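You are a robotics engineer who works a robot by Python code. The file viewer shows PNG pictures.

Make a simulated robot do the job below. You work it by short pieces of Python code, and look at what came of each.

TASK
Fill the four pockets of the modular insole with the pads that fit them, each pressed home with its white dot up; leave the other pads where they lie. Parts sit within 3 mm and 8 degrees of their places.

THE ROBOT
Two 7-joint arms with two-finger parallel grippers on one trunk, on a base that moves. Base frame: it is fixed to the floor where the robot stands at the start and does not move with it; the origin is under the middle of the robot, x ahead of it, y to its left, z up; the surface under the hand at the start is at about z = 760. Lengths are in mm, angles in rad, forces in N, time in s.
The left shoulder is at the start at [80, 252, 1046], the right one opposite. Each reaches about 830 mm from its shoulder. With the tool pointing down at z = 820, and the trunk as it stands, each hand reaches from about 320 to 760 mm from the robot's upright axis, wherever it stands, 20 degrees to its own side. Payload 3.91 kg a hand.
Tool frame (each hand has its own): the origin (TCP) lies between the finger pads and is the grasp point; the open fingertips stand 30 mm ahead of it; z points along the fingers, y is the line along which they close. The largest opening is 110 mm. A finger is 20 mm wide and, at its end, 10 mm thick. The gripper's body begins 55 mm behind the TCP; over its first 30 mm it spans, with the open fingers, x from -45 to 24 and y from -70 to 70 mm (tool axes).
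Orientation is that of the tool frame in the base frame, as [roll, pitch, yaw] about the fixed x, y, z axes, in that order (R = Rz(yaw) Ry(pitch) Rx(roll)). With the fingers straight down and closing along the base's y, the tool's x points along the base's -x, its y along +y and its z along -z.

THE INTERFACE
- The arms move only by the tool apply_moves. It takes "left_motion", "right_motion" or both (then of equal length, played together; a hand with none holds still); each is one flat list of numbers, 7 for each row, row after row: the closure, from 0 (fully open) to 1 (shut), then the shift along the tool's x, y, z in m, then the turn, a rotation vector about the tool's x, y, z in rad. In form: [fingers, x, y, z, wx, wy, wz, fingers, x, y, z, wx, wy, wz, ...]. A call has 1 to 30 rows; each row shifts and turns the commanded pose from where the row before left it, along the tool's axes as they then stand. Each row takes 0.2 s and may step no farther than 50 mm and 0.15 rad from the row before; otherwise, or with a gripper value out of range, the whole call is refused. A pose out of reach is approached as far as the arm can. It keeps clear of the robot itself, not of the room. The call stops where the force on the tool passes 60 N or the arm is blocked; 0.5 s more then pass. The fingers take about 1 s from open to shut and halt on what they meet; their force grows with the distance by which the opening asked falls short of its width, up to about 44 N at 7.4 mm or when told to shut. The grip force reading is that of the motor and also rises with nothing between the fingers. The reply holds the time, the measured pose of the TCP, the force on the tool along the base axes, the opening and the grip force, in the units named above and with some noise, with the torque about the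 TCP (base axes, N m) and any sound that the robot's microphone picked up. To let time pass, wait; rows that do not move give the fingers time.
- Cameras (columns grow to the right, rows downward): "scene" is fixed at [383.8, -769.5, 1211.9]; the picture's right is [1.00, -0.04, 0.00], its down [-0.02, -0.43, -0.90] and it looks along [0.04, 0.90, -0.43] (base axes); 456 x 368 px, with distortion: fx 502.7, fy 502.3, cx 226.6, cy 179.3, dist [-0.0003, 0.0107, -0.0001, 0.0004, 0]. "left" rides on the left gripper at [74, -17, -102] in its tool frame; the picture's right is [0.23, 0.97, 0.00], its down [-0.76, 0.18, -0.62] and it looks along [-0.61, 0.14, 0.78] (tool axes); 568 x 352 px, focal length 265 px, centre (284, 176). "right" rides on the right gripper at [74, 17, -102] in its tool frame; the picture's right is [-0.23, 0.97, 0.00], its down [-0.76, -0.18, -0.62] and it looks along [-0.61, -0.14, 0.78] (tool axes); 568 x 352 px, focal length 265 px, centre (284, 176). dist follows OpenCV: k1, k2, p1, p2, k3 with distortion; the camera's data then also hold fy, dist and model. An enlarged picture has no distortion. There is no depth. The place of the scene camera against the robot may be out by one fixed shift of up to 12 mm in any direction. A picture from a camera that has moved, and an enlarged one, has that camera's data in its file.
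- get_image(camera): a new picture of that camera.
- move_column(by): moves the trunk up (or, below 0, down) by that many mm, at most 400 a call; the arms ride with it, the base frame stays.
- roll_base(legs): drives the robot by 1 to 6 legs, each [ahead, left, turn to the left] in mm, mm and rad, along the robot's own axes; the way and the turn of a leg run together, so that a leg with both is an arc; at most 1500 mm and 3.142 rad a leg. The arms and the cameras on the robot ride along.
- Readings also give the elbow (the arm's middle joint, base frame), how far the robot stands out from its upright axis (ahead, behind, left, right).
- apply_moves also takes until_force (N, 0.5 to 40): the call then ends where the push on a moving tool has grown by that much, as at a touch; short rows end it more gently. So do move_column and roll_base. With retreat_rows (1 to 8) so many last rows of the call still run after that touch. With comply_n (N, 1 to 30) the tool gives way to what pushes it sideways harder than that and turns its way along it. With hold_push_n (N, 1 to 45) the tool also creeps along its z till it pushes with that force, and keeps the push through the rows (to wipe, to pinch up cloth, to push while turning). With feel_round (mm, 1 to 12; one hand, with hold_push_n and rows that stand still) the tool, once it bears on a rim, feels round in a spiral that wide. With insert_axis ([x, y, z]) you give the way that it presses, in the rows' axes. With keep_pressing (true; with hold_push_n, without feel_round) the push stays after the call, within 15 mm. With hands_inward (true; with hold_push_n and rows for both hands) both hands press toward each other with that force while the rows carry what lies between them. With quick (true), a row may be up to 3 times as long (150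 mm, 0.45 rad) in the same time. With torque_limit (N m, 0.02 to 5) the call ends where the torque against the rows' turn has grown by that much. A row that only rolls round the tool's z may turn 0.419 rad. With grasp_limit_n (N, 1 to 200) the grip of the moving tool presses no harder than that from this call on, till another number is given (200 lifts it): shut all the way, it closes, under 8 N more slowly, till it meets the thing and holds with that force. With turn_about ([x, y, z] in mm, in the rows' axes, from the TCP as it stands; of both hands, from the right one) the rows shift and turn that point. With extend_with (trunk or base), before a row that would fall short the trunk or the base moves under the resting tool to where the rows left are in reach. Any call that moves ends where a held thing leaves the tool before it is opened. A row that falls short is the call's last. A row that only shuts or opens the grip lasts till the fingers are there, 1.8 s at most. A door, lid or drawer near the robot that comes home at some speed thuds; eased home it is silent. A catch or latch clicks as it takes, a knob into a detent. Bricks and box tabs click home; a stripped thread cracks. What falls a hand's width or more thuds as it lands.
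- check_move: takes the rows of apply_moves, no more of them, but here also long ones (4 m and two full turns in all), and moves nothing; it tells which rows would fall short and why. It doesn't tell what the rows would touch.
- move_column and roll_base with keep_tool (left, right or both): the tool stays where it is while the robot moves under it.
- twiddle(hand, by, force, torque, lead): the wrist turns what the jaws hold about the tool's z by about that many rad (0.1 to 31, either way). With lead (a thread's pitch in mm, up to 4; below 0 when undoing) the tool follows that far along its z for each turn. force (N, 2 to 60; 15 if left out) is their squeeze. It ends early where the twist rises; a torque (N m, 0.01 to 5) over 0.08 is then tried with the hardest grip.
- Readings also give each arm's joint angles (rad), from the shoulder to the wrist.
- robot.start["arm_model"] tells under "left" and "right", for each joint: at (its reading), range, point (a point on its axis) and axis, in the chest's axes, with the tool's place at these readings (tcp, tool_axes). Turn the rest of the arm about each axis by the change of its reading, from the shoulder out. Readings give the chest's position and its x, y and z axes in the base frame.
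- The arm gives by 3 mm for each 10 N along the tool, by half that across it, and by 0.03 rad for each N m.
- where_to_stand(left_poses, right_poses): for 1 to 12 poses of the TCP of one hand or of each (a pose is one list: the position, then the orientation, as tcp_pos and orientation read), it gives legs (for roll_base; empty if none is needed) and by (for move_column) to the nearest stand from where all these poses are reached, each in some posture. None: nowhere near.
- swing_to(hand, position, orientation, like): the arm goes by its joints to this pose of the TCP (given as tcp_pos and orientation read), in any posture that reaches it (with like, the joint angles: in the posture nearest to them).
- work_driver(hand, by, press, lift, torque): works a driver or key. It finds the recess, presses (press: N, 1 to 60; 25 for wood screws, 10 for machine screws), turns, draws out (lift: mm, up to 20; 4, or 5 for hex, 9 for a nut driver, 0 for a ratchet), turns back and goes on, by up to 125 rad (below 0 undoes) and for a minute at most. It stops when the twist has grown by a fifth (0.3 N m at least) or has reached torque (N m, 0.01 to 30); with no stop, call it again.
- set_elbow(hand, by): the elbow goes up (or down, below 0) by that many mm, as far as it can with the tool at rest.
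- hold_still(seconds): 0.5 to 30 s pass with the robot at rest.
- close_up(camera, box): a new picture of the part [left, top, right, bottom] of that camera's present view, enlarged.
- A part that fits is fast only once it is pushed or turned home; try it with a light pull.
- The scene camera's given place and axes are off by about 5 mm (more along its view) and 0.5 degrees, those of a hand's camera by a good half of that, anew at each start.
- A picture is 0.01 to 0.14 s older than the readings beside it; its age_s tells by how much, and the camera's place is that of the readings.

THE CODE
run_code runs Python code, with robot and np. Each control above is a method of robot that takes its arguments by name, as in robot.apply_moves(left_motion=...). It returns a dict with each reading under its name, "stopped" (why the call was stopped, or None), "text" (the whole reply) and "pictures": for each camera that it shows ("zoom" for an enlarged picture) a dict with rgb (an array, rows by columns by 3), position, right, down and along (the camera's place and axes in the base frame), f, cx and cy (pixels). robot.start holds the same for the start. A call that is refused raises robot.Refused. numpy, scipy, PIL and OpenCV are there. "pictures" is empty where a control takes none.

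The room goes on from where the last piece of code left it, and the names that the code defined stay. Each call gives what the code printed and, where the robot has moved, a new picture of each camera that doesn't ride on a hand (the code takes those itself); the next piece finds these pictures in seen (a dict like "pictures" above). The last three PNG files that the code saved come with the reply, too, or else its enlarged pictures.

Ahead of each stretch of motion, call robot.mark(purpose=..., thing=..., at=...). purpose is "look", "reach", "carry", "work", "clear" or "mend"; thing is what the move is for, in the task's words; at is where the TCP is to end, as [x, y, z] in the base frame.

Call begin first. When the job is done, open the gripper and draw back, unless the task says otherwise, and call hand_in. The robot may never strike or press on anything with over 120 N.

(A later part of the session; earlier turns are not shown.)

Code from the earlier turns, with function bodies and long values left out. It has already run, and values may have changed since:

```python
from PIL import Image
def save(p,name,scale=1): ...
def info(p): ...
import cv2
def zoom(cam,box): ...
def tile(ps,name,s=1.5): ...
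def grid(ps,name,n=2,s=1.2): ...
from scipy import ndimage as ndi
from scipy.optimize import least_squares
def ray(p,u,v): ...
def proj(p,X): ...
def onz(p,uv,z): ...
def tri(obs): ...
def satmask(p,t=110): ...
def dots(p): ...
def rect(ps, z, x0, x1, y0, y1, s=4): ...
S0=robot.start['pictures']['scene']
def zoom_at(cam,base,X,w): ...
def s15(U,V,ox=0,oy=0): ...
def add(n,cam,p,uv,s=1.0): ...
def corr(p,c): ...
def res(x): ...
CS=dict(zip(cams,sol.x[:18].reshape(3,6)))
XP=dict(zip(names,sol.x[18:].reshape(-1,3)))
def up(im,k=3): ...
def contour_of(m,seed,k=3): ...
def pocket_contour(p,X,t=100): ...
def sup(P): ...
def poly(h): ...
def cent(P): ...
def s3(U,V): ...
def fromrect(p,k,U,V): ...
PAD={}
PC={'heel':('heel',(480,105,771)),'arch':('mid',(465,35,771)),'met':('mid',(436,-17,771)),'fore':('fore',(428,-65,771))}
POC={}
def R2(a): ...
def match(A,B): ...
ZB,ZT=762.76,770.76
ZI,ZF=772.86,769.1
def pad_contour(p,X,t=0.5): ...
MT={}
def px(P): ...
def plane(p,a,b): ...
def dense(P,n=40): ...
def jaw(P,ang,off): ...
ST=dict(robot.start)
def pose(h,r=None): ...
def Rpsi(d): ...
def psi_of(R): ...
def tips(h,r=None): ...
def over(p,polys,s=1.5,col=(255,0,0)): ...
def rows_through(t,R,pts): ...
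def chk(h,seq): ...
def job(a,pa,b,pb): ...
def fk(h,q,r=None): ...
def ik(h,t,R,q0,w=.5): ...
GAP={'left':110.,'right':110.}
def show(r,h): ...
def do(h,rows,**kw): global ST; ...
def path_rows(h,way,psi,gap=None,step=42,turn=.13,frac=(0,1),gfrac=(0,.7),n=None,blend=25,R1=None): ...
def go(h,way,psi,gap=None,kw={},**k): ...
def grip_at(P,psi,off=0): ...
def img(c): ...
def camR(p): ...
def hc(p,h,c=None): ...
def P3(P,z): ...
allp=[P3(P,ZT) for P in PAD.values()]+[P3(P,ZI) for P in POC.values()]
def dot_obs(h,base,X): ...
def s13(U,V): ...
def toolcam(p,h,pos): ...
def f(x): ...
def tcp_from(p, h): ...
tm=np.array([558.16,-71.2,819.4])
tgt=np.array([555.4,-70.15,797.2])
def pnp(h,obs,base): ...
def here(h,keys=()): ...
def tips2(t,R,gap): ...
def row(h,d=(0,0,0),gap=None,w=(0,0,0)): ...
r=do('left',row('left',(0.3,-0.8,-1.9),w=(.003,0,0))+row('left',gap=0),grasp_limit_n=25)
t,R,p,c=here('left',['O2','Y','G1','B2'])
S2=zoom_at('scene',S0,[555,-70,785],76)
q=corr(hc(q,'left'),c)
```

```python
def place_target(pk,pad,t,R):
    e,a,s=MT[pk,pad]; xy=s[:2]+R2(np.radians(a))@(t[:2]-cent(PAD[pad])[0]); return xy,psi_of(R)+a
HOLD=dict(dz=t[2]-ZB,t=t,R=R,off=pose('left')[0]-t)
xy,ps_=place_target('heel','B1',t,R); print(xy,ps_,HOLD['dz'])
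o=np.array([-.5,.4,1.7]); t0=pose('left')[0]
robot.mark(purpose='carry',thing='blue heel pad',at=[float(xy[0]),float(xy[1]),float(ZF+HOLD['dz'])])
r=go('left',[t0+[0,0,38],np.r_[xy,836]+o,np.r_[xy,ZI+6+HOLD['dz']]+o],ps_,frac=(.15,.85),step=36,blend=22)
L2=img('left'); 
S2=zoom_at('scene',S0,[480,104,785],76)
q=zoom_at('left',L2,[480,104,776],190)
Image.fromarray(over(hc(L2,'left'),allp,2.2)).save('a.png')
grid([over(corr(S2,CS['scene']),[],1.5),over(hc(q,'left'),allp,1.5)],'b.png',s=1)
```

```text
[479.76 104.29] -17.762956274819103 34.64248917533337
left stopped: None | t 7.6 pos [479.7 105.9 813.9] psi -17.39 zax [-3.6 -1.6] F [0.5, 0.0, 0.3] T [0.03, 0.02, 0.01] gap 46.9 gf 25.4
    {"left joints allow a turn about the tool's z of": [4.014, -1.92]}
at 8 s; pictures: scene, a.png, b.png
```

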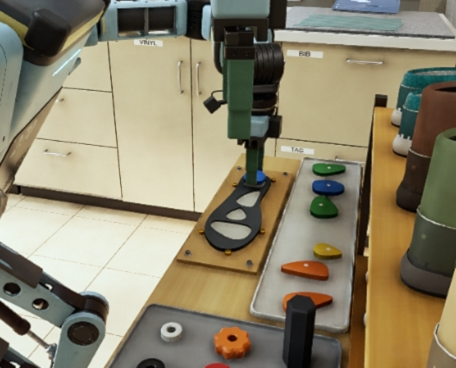

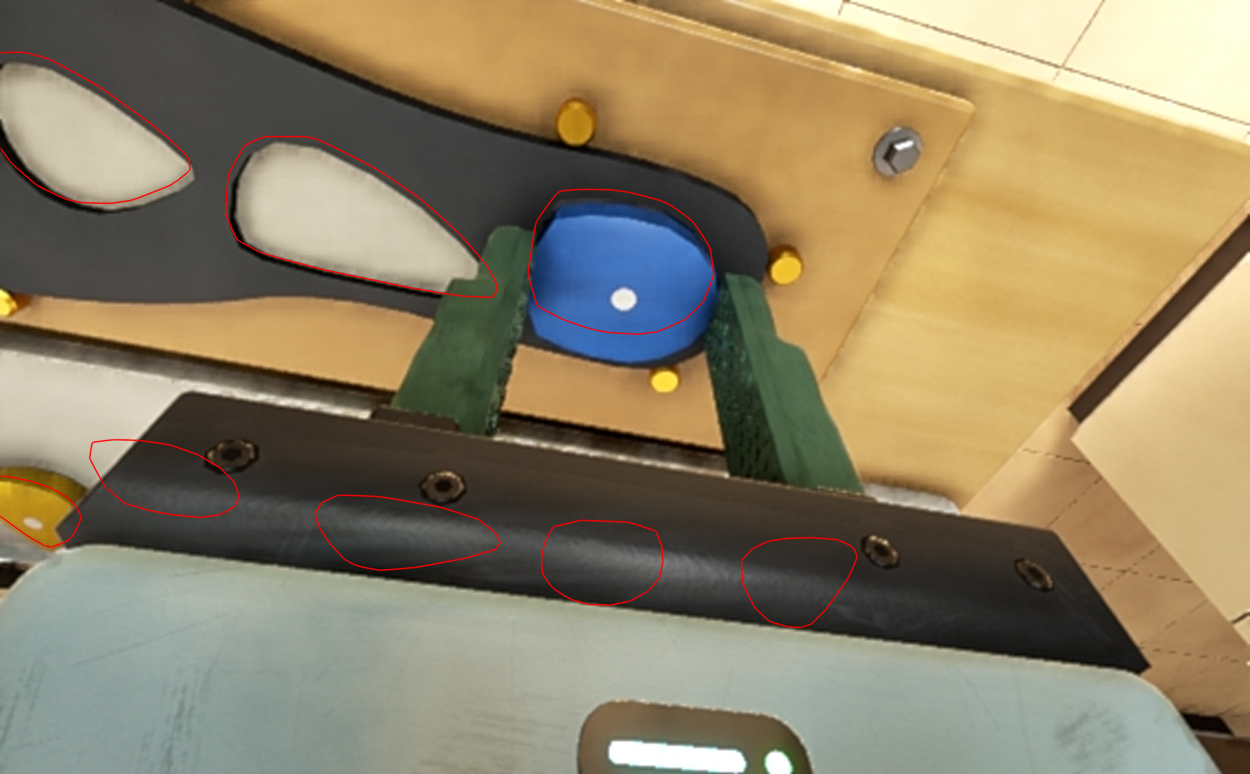

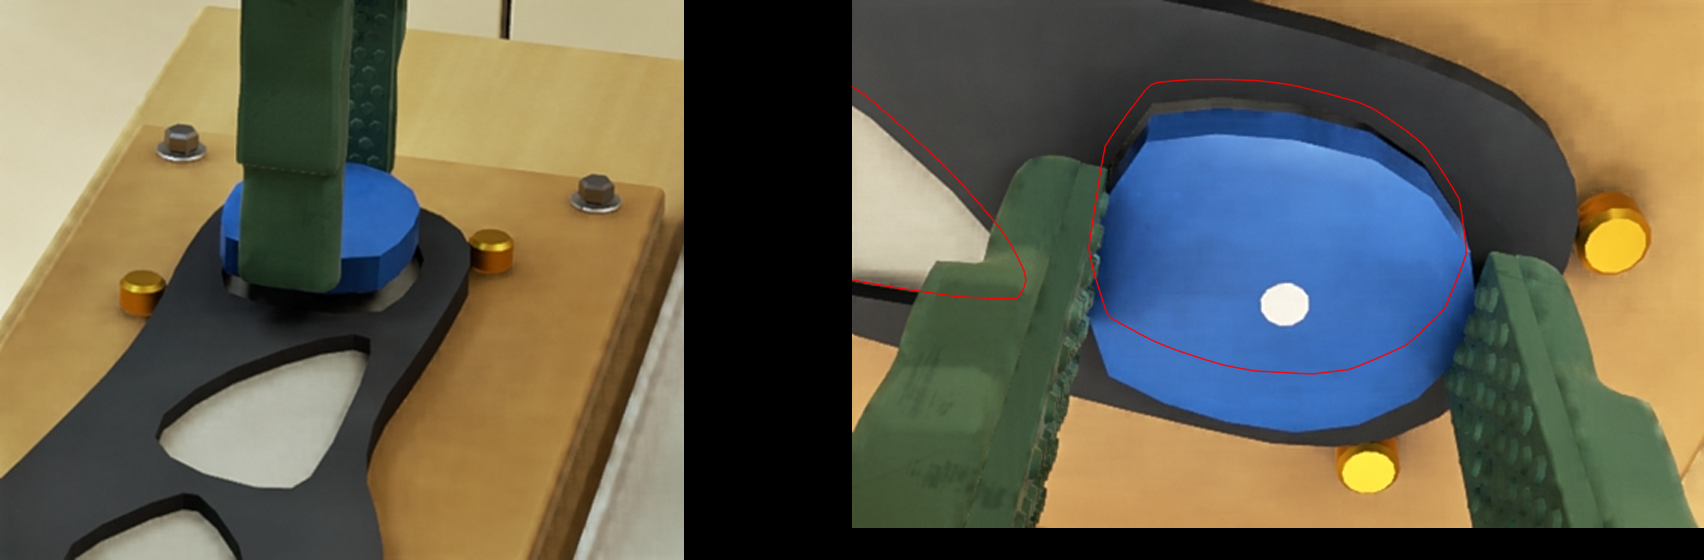

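```python
DBG=[]
def peg_obs(h,base,X):
    p=zoom_at(h,hc(base,h),X,95); pc=hc(p,h)
    im=rect([pc],X[2],X[0]-10,X[0]+10,X[1]-10,X[1]+10,10).astype(np.float32)
    g=np.sqrt(sum(ndi.gaussian_gradient_magnitude(im[...,i],1.2)**2 for i in range(3)))
    best=None; th=np.linspace(0,2*np.pi,60,endpoint=False); yy,xx=np.mgrid[-55:56,-55:56]; rr=np.hypot(yy,xx)
    for rad in(36,37,38,39,40):
        K=(abs(rr-rad)<1).astype(np.float32);K/=K.sum(); K2=(rr<rad-4).astype(np.float32);K2/=K2.sum()
        sc=cv2.filter2D(np.sqrt(g),-1,K-1.5*K2); sc[:55]=sc[-55:]=-9;sc[:,:55]=sc[:,-55:]=-9
        i=np.unravel_index(sc.argmax(),sc.shape)
        if best is None or sc[i]>best[0]: best=(sc[i],i,rad)
    _,(v,u),rad=best; d=im.astype(np.uint8).copy(); cv2.circle(d,(int(u),int(v)),rad,(255,0,0),1); DBG.append(d)
    return p,proj(pc,np.array([X[0]+10-v/10,X[1]+10-u/10,X[2]]))
def here(h,keys=()):
    p=img(h); obs=[]; DBG.clear()
    for k in keys:
        try: obs.append((*(peg_obs if k[0]=='p' else dot_obs)(h,p,XP[k]),XP[k]))
        except Exception as e: print('  ',k,'not seen',e)
    c=pnp(h,obs,p); t,R=tcp_from(corr(hc(p,h),c),h)
    print('map tcp',t,'psi %.2f'%psi_of(R),'zax',np.round(R[:2,2]*1000,1),'minus reading',t-pose(h)[0]); return t,R,corr(hc(p,h),c),c
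def held(pad,t,R):
    return [(P3(PAD[pad],z)-HOLD['t'])@HOLD['R']@R.T+t for z in(ZB,ZT)]
t,R,p,c=here('left',['pHL','pHE','pHR','Y'])
H=held('B1',t,R); print('pad centre',cent(H[0][:,:2])[0],H[0][:,2].mean(),'want',MT['heel','B1'][2][:2])
Image.fromarray(over(p,allp+H,2.2)).save('a.png')
grid([over(corr(S2,CS['scene']),H,1.5),over(corr(hc(q,'left'),c),allp+H,1.5)],'b.png',s=1); grid(DBG,'c.png',n=3,s=1.5)
```

```text
Y not seen 
  pnp [-2.08  0.08 -0.77] [ 0.63  0.1  -2.54] res 0.98
map tcp [479.28 105.31 811.61] psi -17.50 zax [-5.2 -2.3] minus reading [-0.42 -0.59 -2.29]
pad centre [479.52 104.37] 776.9606080930106 want [480.3  103.55]
at 8 s; pictures: a.png, b.png, c.png
```

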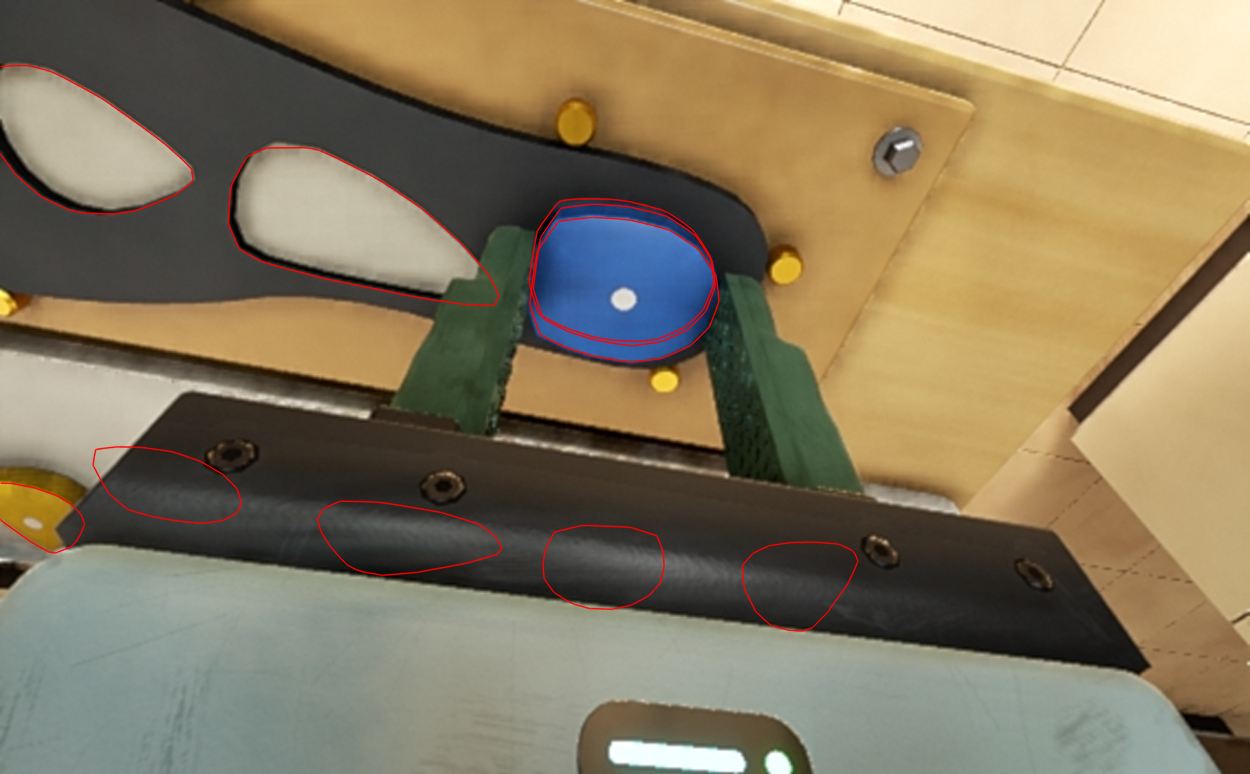

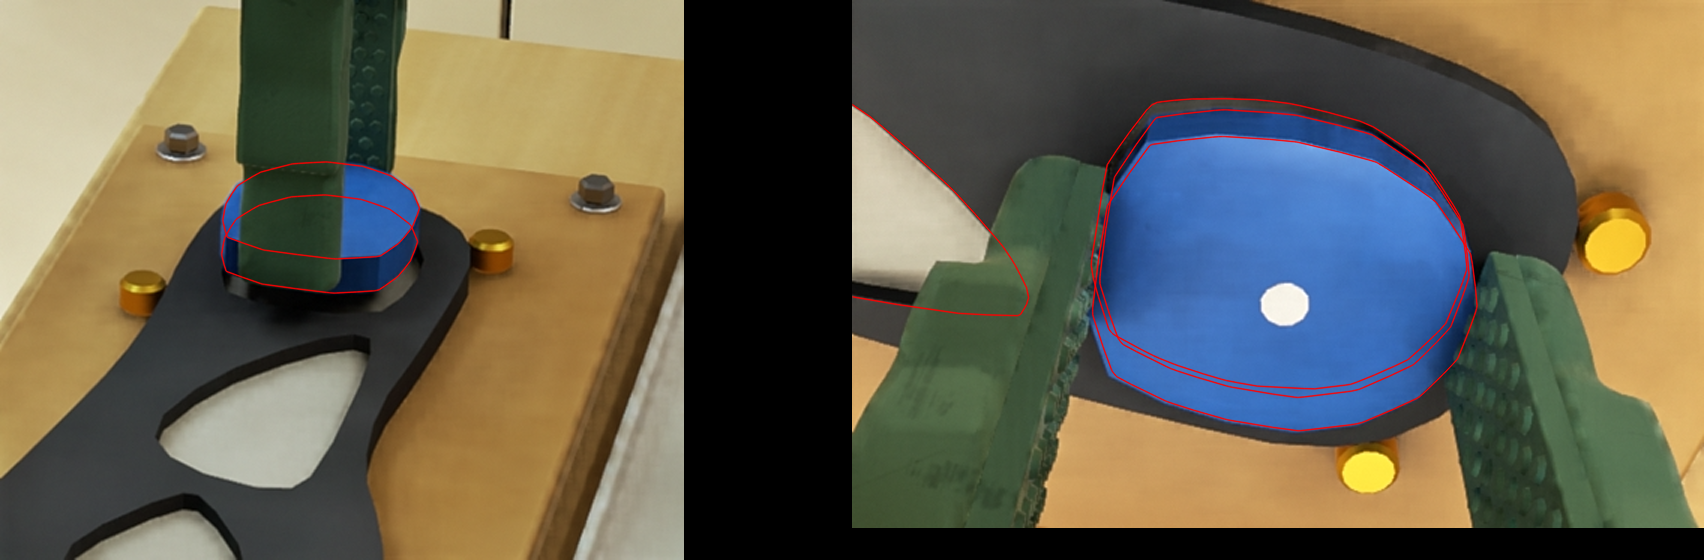

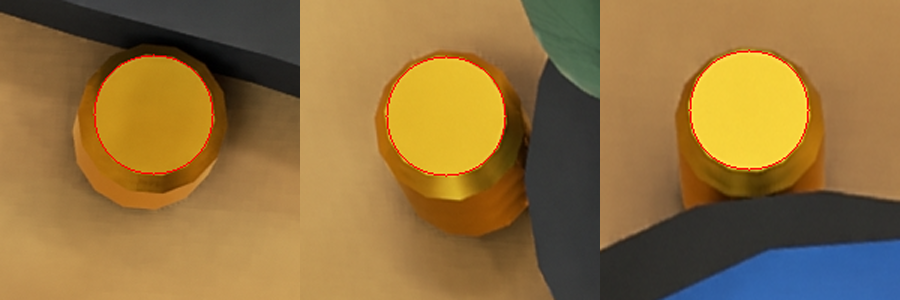

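```python
w=np.array([.002,-.004,-.003])
r=do('left',row('left',(.85,-.8,-1.5),w=w)+row('left',(0,0,-1.5)))
t,R,p,c=here('left',['pHL','pHE','pHR'])
H=held('B1',t,R); print('pad centre',cent(H[0][:,:2])[0],H[0][:,2].mean(),'want',MT['heel','B1'][2][:2]); grid(DBG,'c.png',n=3,s=1)
```

```text
left stopped: None | t 8.2 pos [480.1 104.8 810.4] psi -18.08 zax [-4.3 -3.4] F [-0.4, 0.3, -0.2] T [-0.04, -0.01, -0.03] gap 46.9 gf 25.8
    {"left joints allow a turn about the tool's z of": [4.014, -1.92]}
  pnp [-0.72  0.96 -0.61] [ 0.81 -0.63 -2.91] res 1.22
map tcp [480.39 104.34 809.49] psi -18.03 zax [-6.  -2.6] minus reading [ 0.29 -0.46 -0.91]
pad centre [480.6  103.39] 774.8481939135202 want [480.3  103.55]
at 8 s; pictures: scene, c.png
```

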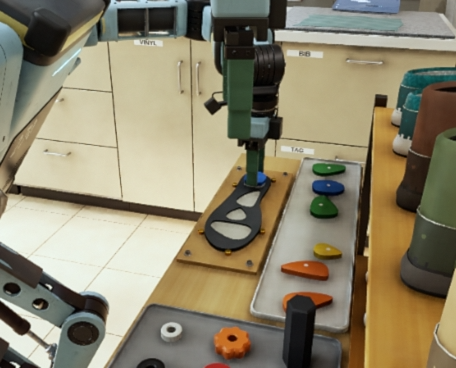

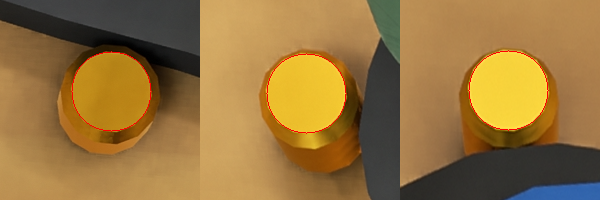

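```python
robot.mark(purpose='work',thing='blue heel pad',at=[480,104.4,804.5])
r=do('left',row('left',(-.2,.1,-1.5))+row('left',(0,0,-1.5))*5,until_force=5)
print(r['text'][:300])
t,R,p,c=here('left',['pHL','pHE','pHR'])
H=held('B1',t,R); print('pad centre',cent(H[0][:,:2])[0],H[0][:,2].mean(),'want',MT['heel','B1'][2][:2])
def look(h,X,H,c,name='b.png',w=190):
    S2=zoom_at('scene',S0,np.array(X)+[0,0,10],76); q=zoom_at(h,p,X,w)
    grid([over(corr(S2,CS['scene']),H,1.5),over(corr(hc(q,h),c),H,1.5)],name,s=1); return corr(S2,CS['scene']),corr(hc(q,h),c)
look('left',[480,104,775],H[1:],c);
```

```text
left stopped: stopped in row 6 (left hand): the force on the tool changed by as much as was asked; the commanded pose now lies on the row's line, as far along as the tool got | t 10.2 pos [480.4 103.1 806.6] psi -18.08 zax [ 2.1 -0.1] F [-0.7, 0.9, -0.2] T [0.08, -0.06, -0.01] gap 46.9 gf 25.6
    {"left joints allow a turn about the tool's z of": [4.014, -1.92], 'heard': 'snap', 'stopped in row 6 (left hand)': "the force on the tool changed by as much as was asked; the commanded pose now lies on the row's line, as far along as the tool got"}
t: 10.2
left_tcp_pos: [480.4, 103.1, 806.6]
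left_orientation: [3.141, 0.002, 2.826]
left_wrist_force: [-0.7, 0.9, -0.2]
left_wrist_torque: [0.08, -0.06, -0.01]
left_finger_gap: 46.9
left_gripper_force: 25.6
left_joint angles: [2.143, 0.524, -1.717, 1.862, 1.52, -1.431, 1.028]
left_elbow: [385.6, 388
  pnp [-0.63  0.66  1.23] [ 0.8  -0.74 -2.33] res 0.94
map tcp [480.57 104.25 804.53] psi -18.00 zax [-0.5  1. ] minus reading [ 0.17  1.15 -2.07]
pad centre [480.97 103.42] 769.876816577947 want [480.3  103.55]
at 10 s; pictures: scene, b.png
```

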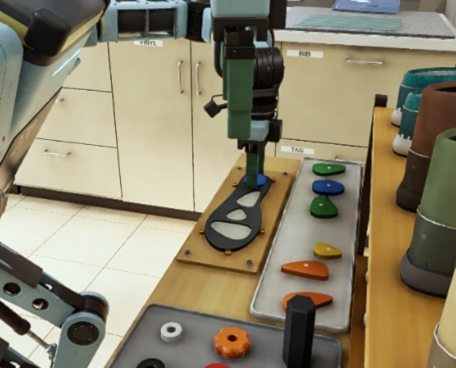

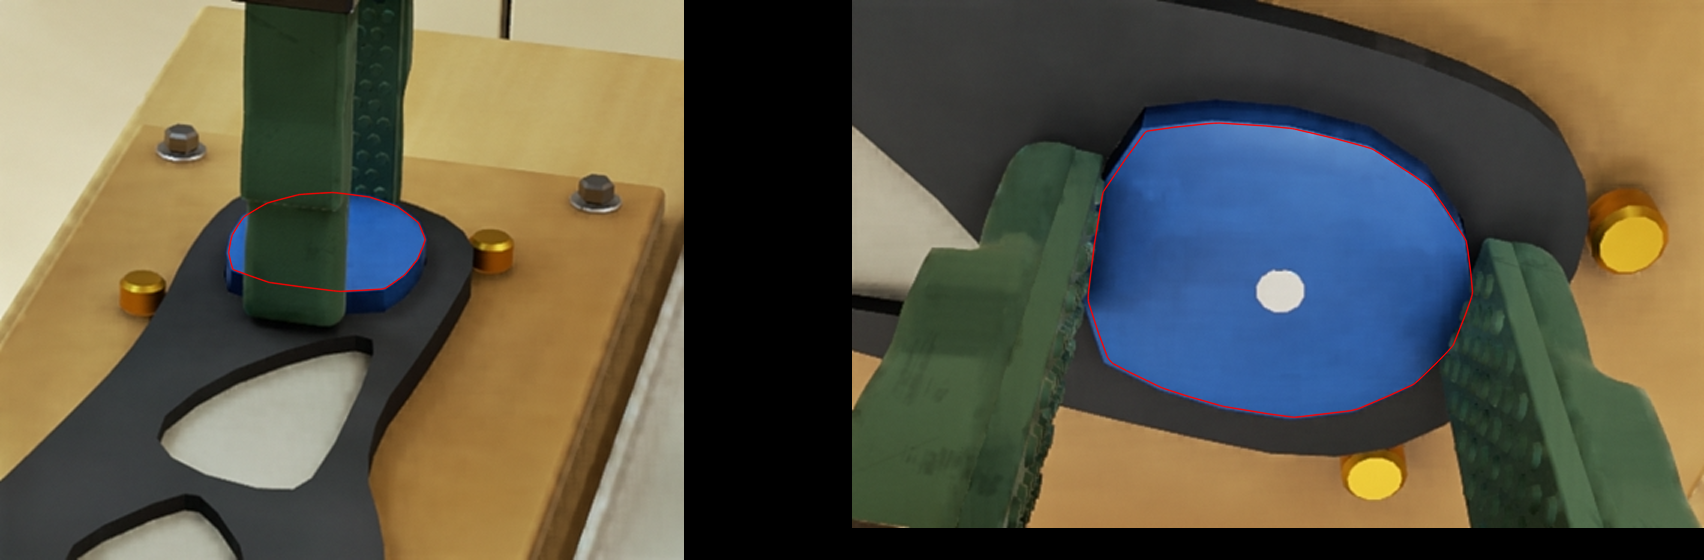

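```python
r=do('left',row('left')*4,hold_push_n=15)
t,R,p,c=here('left',['pHL','pHE','pHR'])
H=held('B1',t,R); print('pad centre',cent(H[0][:,:2])[0],H[0][:,2].mean(),'want',MT['heel','B1'][2][:2])
look('left',[480,104,775],H[1:],c);
```

```text
left stopped: None | t 11.2 pos [480.4 103.1 806.6] psi -18.08 zax [ 2.1 -0.1] F [-1.9, 2.6, 14.7] T [0.1, 0.08, 0.02] gap 46.9 gf 25.9
    {'left_mean force': [-1.14, 2.2, 12.69], 'right_mean force': [0.01, 0.11, -0.13], "left joints allow a turn about the tool's z of": [4.014, -1.92]}
  pnp [-0.75  0.64  1.19] [ 0.92 -1.22 -2.9 ] res 1.44
map tcp [480.47 104.24 804.45] psi -18.04 zax [1.6 0.5] minus reading [ 0.07  1.14 -2.15]
pad centre [480.94 103.4 ] 769.8088702287837 want [480.3  103.55]
at 11 s; pictures: scene, b.png
```

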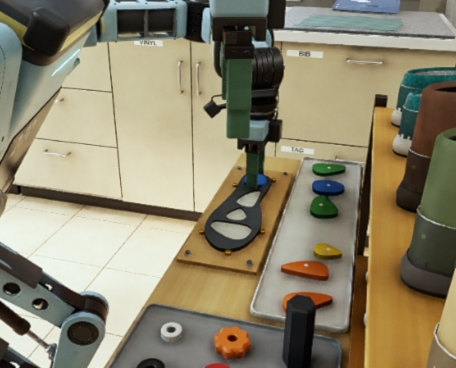

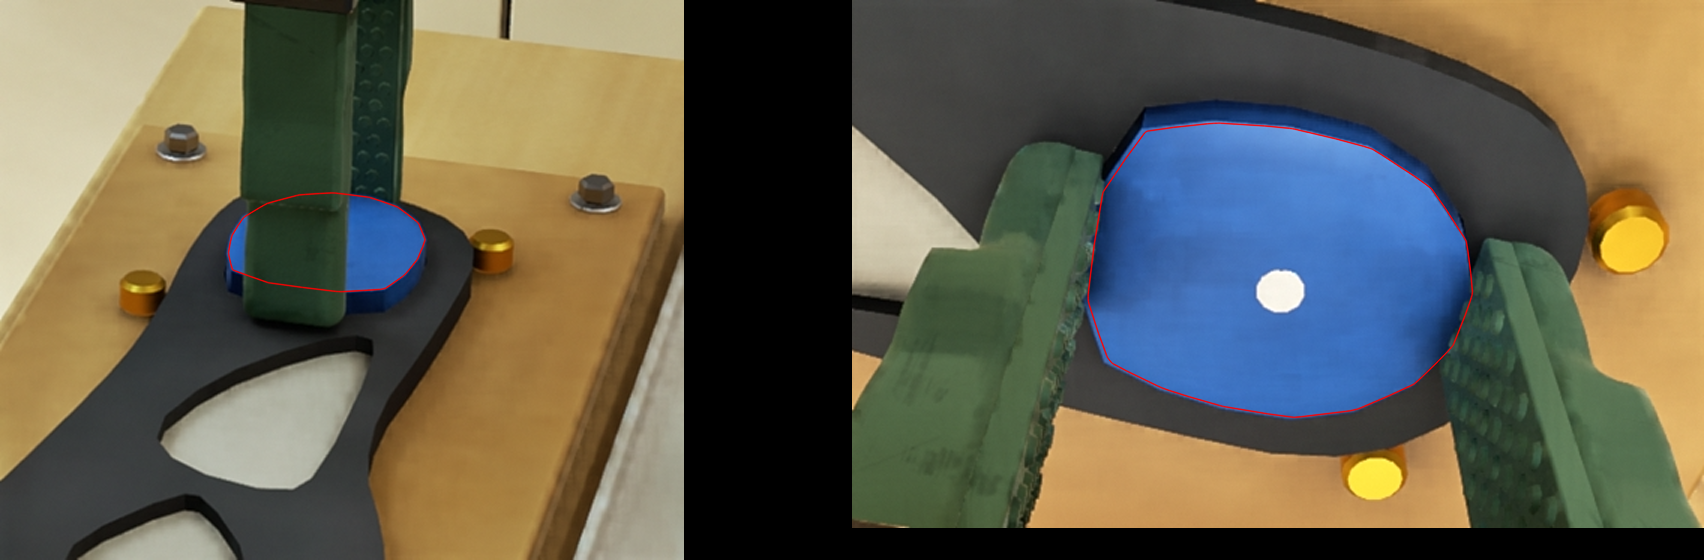

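```python
def still(h,s=.5):
    global ST
    r=robot.hold_still(seconds=s); ST={**ST,**r}; show(r,h); return r
r=still('left')
```

```text
left stopped: None | t 11.7 pos [480.4 103.  806.5] psi -18.08 zax [ 2.1 -0.1] F [-1.8, 2.7, 14.9] T [0.13, 0.02, 0.01] gap 46.9 gf 26.3
    {'left_mean force': [-1.73, 2.53, 14.87], 'right_mean force': [0.36, 0.36, 0.3]}
at 12 s; pictures: scene
```

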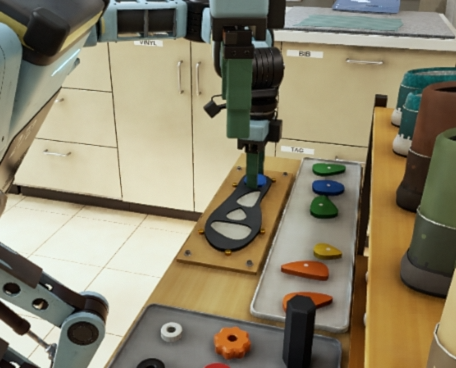

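```python
def fz(h,r): return r.get(h+'_mean force',r[h+'_wrist_force'])[2]
r=do('left',row('left',(0,0,1.0))); tot=1.0
while fz('left',r)>-1.5 and tot<7:
    d=float(np.clip((fz('left',r)+2.3)*.27,.5,3.6)); r=do('left',row('left',(0,0,d))); tot+=d; print(tot)
```

```text
left stopped: None | t 12.2 pos [480.5 102.9 806.6] psi -18.08 zax [ 3.  -0.4] F [-0.6, 1.6, 12.6] T [0.1, 0.05, -0.02] gap 46.9 gf 25.6
    {"left joints allow a turn about the tool's z of": [4.014, -1.92]}
left stopped: None | t 12.5 pos [480.5 102.9 806.6] psi -18.08 zax [ 2.1 -0.1] F [0.0, 1.8, 6.9] T [0.07, -0.09, 0.0] gap 46.9 gf 26.1
    {"left joints allow a turn about the tool's z of": [4.014, -1.92]}
4.6
left stopped: None | t 13.1 pos [481.2 104.2 805.6] psi -18.08 zax [0.2 0.6] F [-1.0, 0.4, 0.5] T [0.05, -0.04, -0.01] gap 46.9 gf 26.1
    {"left joints allow a turn about the tool's z of": [4.014, -1.92]}
7.084
at 13 s; pictures: scene
```

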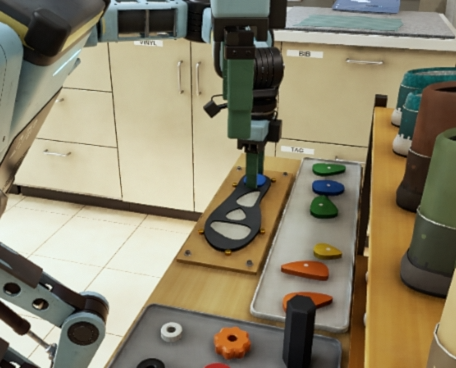

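```python
r=do('left',row('left',(0,0,.6))*5,until_force=2.5)
t,R,p,c=here('left',['pHL','pHE','pHR'])
H=held('B1',t,R); print('pad centre',cent(H[0][:,:2])[0],H[0][:,2].mean())
look('left',[480,104,775],H[1:],c);
```

```text
left stopped: None | t 14.3 pos [479.5 103.1 809. ] psi -18.08 zax [0.2 0.6] F [0.5, -0.7, -0.5] T [0.04, -0.07, -0.01] gap 46.9 gf 25.7
    {"left joints allow a turn about the tool's z of": [4.014, -1.92]}
  pnp [-0.35  0.41 -0.62] [ 0.71 -1.06 -4.47] res 1.33
map tcp [479.96 104.3  807.23] psi -17.96 zax [-2.4  1.4] minus reading [ 0.46  1.2  -1.77]
pad centre [480.29 103.49] 772.5815822056908
at 14 s; pictures: scene, b.png
```

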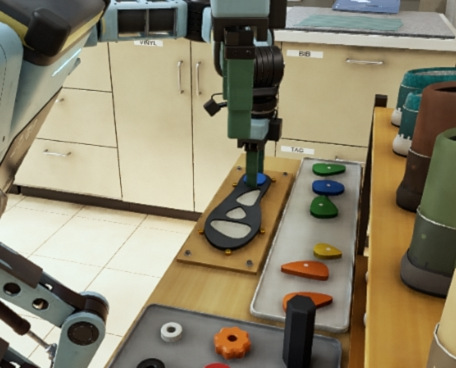

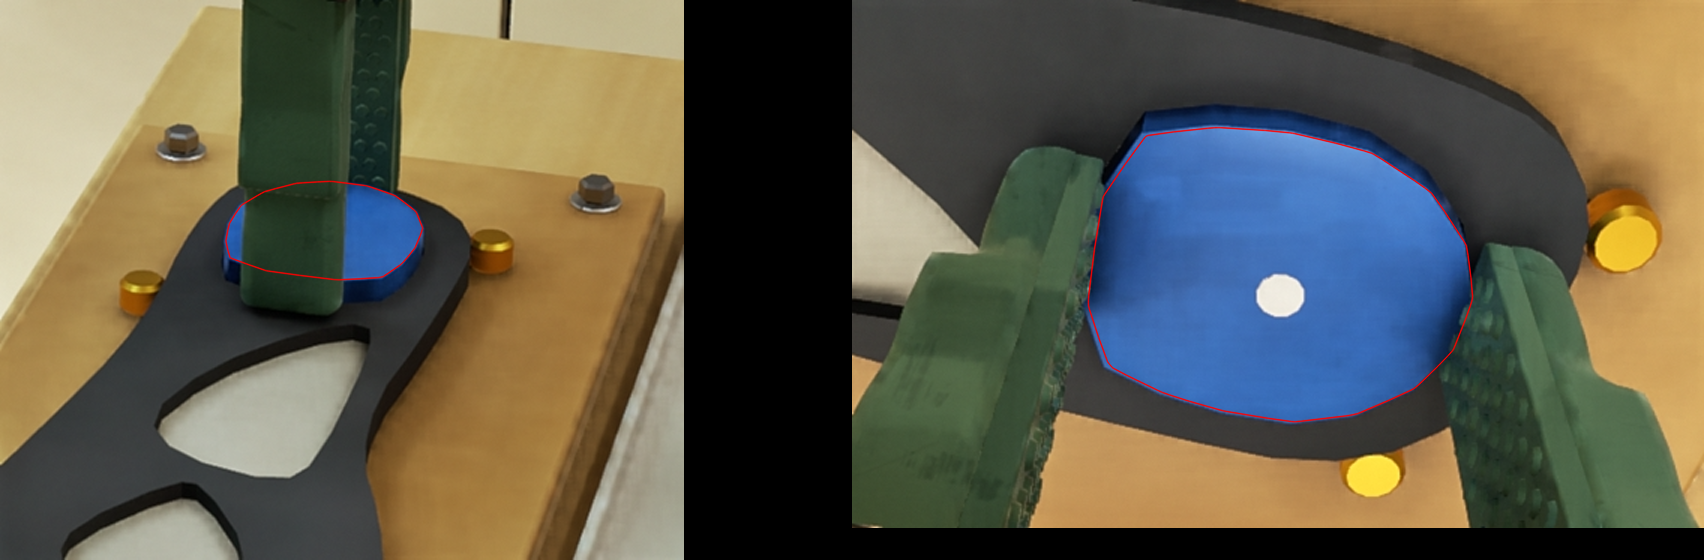

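```python
r=do('left',row('left',(0,0,-1.5))*2+row('left',(0,0,-.5)),until_force=2)
for a in(2,4,6,8,10,12): print(a,grip_at(PAD['G1'],a,-5))
```

```text
left stopped: None | t 15.1 pos [480.1 104.7 805.5] psi -18.08 zax [0.2 0.6] F [0.0, 0.5, -0.6] T [0.07, -0.01, 0.0] gap 46.9 gf 26.3
    {"left joints allow a turn about the tool's z of": [4.014, -1.92]}
2 (array([597.95,   9.94]), np.float64(69.56111499751363), array([-5. ,  1.5]), array([-0.3, 10. ]))
4 (array([597.83,   9.95]), np.float64(69.29664791013234), array([-6.2,  1.2]), array([-1.5,  9.9]))
6 (array([597.71,   9.95]), np.float64(68.94943939871736), array([-7.4,  0.4]), array([-3.3,  9.9]))
8 (array([597.59,   9.95]), np.float64(68.59618468349038), array([-8.6, -0.4]), array([-5.5,  9.9]))
10 (array([597.5 ,   9.88]), np.float64(68.48168705783104), array([-9.1, -1.4]), array([-4.9,  8.7]))
12 (array([597.41,   9.8 ]), np.float64(68.31805406375452), array([-9.4, -2.5]), array([-4.3,  7.2]))
at 15 s; pictures: scene
```

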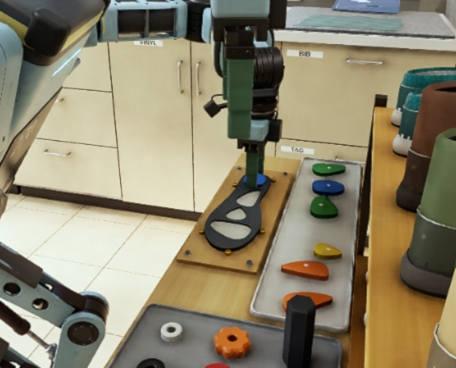

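```python
g=grip_at(PAD['G1'],10,-5)[0]; o=np.array([-.3,0,1.8]); t0=pose('left')[0]
robot.mark(purpose='clear',thing='blue heel pad',at=[float(t0[0]),float(t0[1]),835.])
r=do('left',row('left',gap=56))
robot.mark(purpose='reach',thing='green forefoot pad',at=[float(g[0]),float(g[1]),796.7])
t0=pose('left')[0]
r=go('left',[t0+[0,0,34],np.r_[g,838]+o,np.r_[g,797.0]+o],10,77,frac=(.12,.75),gfrac=(.05,.5),step=34,blend=20)
t,R,p,c=here('left',['O2','Y','G1','B2','G2'])
look('left',[597,8,768],allp+tips2(t,R,r['left_finger_gap']),c,w=240);
```

```text
left stopped: None | t 15.7 pos [480.2 104.6 805.4] psi -18.08 zax [0.2 0.6] F [-0.7, -0.4, 0.5] T [0.04, 0.01, 0.01] gap 56.0 gf 0.1
    {'left_mean force': [-0.14, 0.0, -0.05], 'right_mean force': [-0.1, -0.03, -0.04], "left joints allow a turn about the tool's z of": [4.014, -1.92]}
left stopped: None | t 18.1 pos [598.4   9.4 800.8] psi 10.23 zax [-1.7 -1.9] F [0.2, 0.6, -0.5] T [0.03, -0.01, -0.02] gap 77.2 gf 0.0
    {"left joints allow a turn about the tool's z of": [4.189, -1.745]}
   O2 not seen index -6762 is out of bounds for axis 0 with size 1056
   Y not seen index -1204 is out of bounds for axis 0 with size 1056
   B2 not seen 
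   G2 not seen 
  pnp [-0.23 -0.47 -0.21] [-0.12  0.08 -0.04] res 0.02
map tcp [599.34   8.92 797.8 ] psi 10.39 zax [-2.4 -2.1] minus reading [ 0.94 -0.48 -3.  ]
at 18 s; pictures: scene, b.png
```

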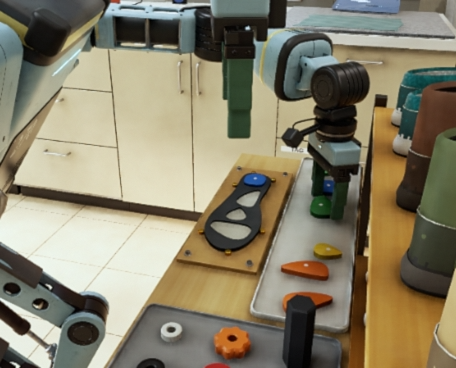

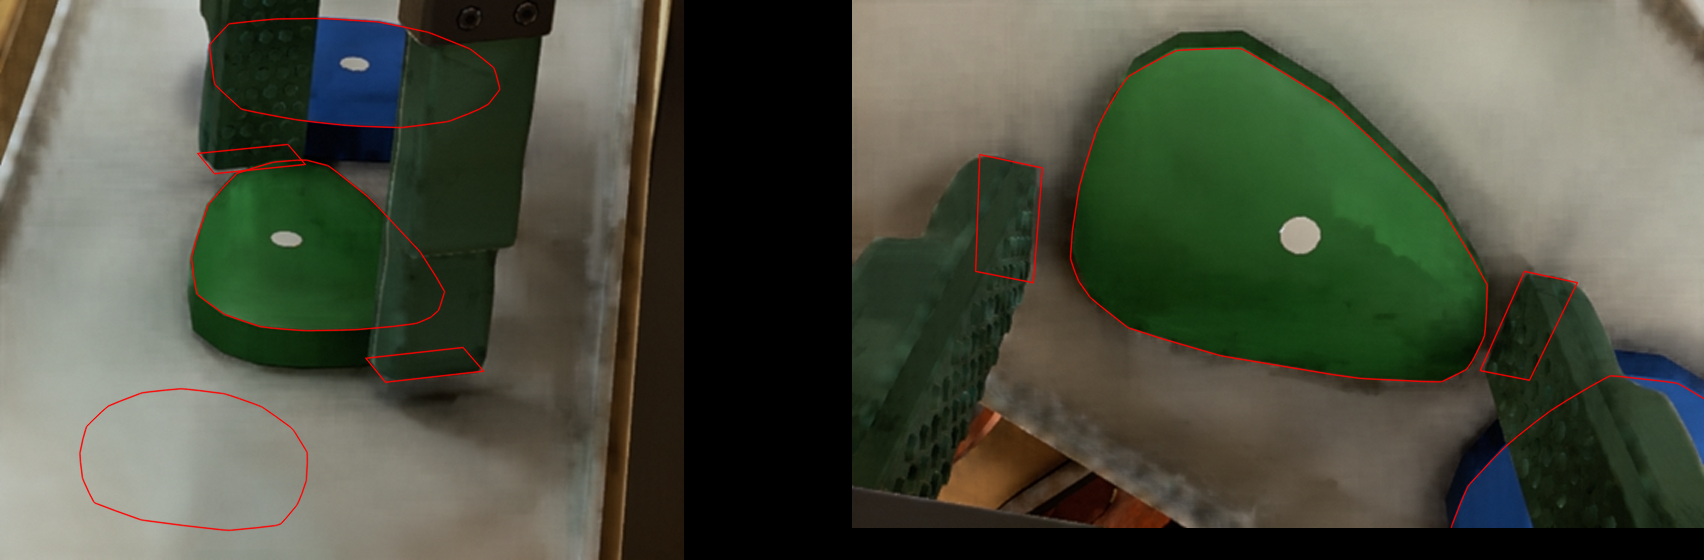

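```python
q=corr(hc(zoom_at('left',p,[595,8,768],220),'left'),c); cc=pad_contour(q,(593,6,770),.42)
newP=poly(np.minimum(sup(onz(q,cc,ZB)),sup(onz(q,cc,ZT)))); print(match(PAD['G1'],newP),match(newP,POC['fore']))
r=do('left',row('left',(-1.2,.8,-1.3))+row('left',gap=0),grasp_limit_n=25)
t,R,p,c=here('left',['G1','B2','G2'])
look('left',[597,8,768],allp+tips2(t,R,r['left_finger_gap']),c,w=240); Image.fromarray(over(p,allp,2)).save('a.png')
```

```text
(np.float64(0.8191969980792871), np.float64(1.5000000000000002), array([593.53,   5.67,   0.63])) (np.float64(0.983414551779086), np.float64(58.25), array([425.22, -70.61,   0.03]))
left stopped: None | t 19.2 pos [597.   10.1 798.8] psi 10.29 zax [-0.7 -1.7] F [-0.1, 0.1, 1.0] T [0.0, -0.04, -0.04] gap 67.0 gf 25.7
    {"left joints allow a turn about the tool's z of": [4.189, -1.745]}
   B2 not seen 
   G2 not seen 
  pnp [ 0.31 -0.23  0.09] [-0.05 -0.08 -0.04] res 0.01
map tcp [598.63  10.58 796.41] psi 10.38 zax [-3.  -3.8] minus reading [ 1.63  0.48 -2.39]
at 19 s; pictures: scene, b.png, a.png
```

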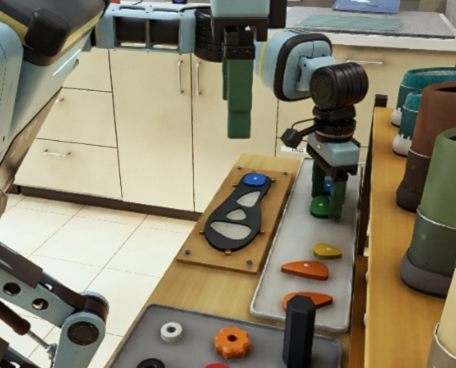

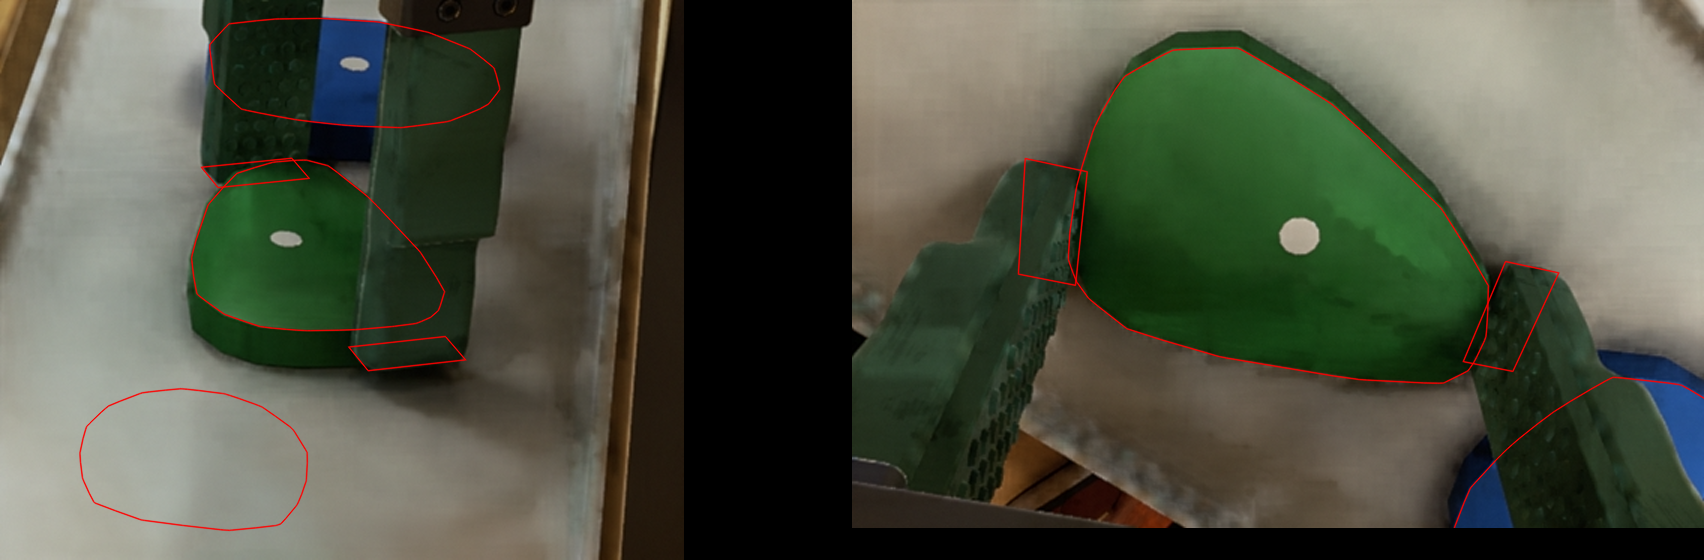

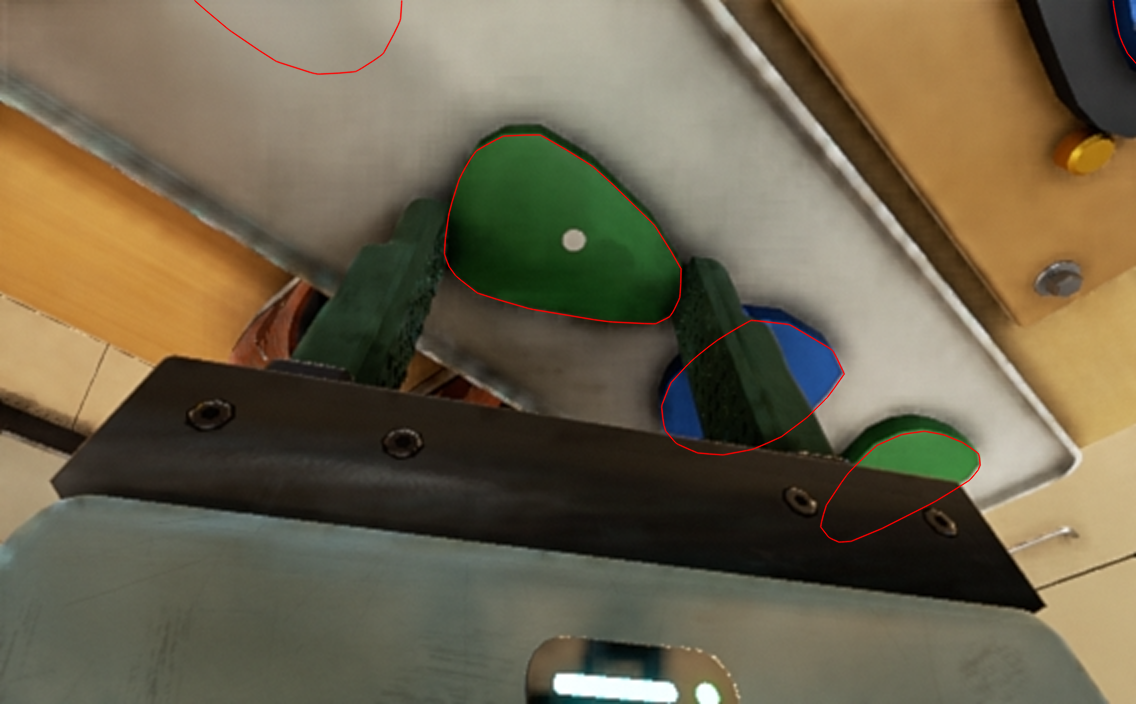

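```python
HOLD=dict(dz=t[2]-ZB,t=t,R=R)
POC0={k:v.copy() for k,v in POC.items()}
BOX={'heel':[216,152,292,213],'mid':[205,177,281,238],'fore':[194,200,270,261]}
def remeasure(keys):
    ims=[]
    for k in keys:
        n,X=PC[k]; q=corr(zoom('scene',BOX[n]),CS['scene']); cc=pocket_contour(q,X,85); ims.append(q)
        P=poly(np.maximum(sup(onz(q,cc,ZI)),sup(onz(q,cc,ZF)))); e,a,s=match(POC0[k],P); print(k,'rms %.2f turn %.2f'%(e,a),'shift',s[:2]-cent(POC0[k])[0],s[2].round(2)); POC[k]=P
    grid(ims,'c.png',n=3,s=1)
remeasure(['arch','met','fore'])
MT['fore','G1']=match(PAD['G1'],POC['fore']); print(MT['fore','G1'])
xy,ps_=place_target('fore','G1',t,R); print(xy,ps_)
o=np.array([-.5,0,1.9]); t0=pose('left')[0]
way=[t0+[-4,1,36],np.r_[xy,836]+o,np.r_[xy,ZI+4+HOLD['dz']]+o]; kw=dict(frac=(.2,.9),step=34,blend=20)
rows=path_rows('left',way,ps_,**kw); print(len(rows)//7,robot.check_move(left_motion=rows)['text'])
```

```text
arch rms 0.05 turn 0.00 shift [ 0.05 -0.18] -0.1
met rms 0.08 turn -0.50 shift [-0.1  -0.17] -0.11
fore rms 0.05 turn -0.25 shift [-0.24 -0.03] -0.02
(np.float64(0.23820693159700002), np.float64(59.5), array([425.03, -70.52,   0.64]))
[424.   -63.47] 69.87742558101297
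18 every row is in reach
at 19 s; pictures: scene, c.png
```

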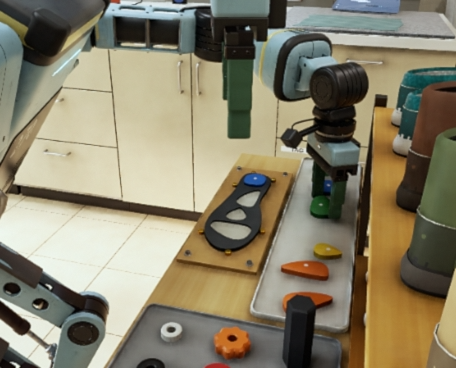

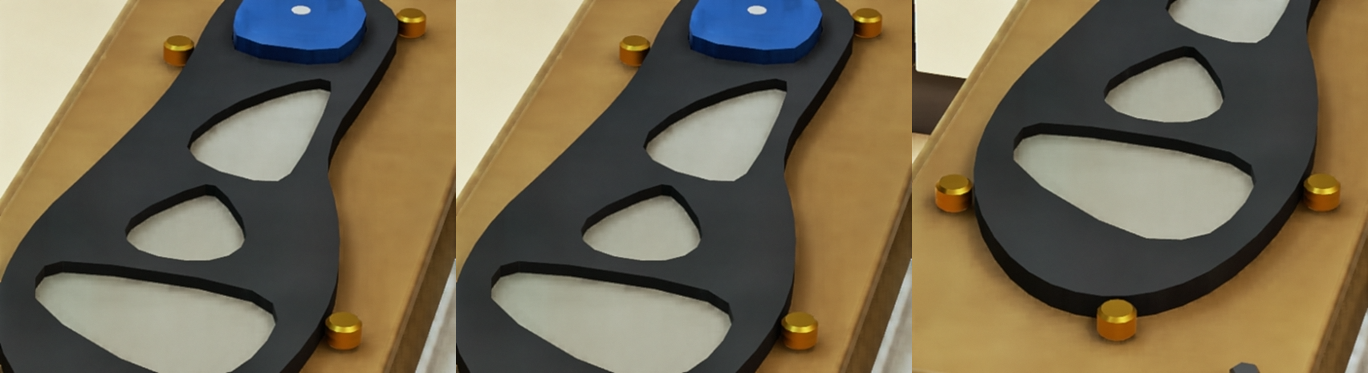

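```python
robot.mark(purpose='carry',thing='green forefoot pad',at=[float(xy[0]),float(xy[1]),float(769.6+HOLD['dz'])])
r=go('left',way,ps_,**kw)
def status(h,pk,pad,keys,w=240):
    global t,R,p,c,H,views
    t,R,p,c=here(h,keys); H=held(pad,t,R); ce=cent(H[0][:,:2])[0]; e,a,s=MT[pk,pad]
    da=a-(psi_of(R)-psi_of(HOLD['R'])); print('pad centre',ce,'z %.2f'%H[0][:,2].mean(),'need',s[:2]-ce,'turn %.2f'%da)
    views=look(h,np.r_[s[:2],775],H+[P3(P,ZI) for P in POC.values()],c,w=w)
    if DBG: grid(DBG,'c.png',n=len(DBG),s=1)
    return s[:2]-ce,da,H[0][:,2].mean()
d,da,zb=status('left','fore','G1',['pT','pTL','pTR'])
```

```text
left stopped: None | t 23.3 pos [422.7 -61.9 812.4] psi 69.53 zax [-4.7  0.7] F [0.1, -0.1, -1.0] T [0.01, -0.01, 0.01] gap 67.0 gf 25.8
    {"left joints allow a turn about the tool's z of": [5.76, -0.175]}
  pnp [-5.42 -4.16  2.51] [  5.46 -11.09  -7.91] res 26.79
map tcp [420.19 -66.42 813.79] psi 69.21 zax [9.7 4.6] minus reading [-2.51 -4.52  1.39]
pad centre [421.4  -73.17] z 780.08 need [3.62 2.65] turn 0.67
at 23 s; pictures: scene, b.png, c.png
```

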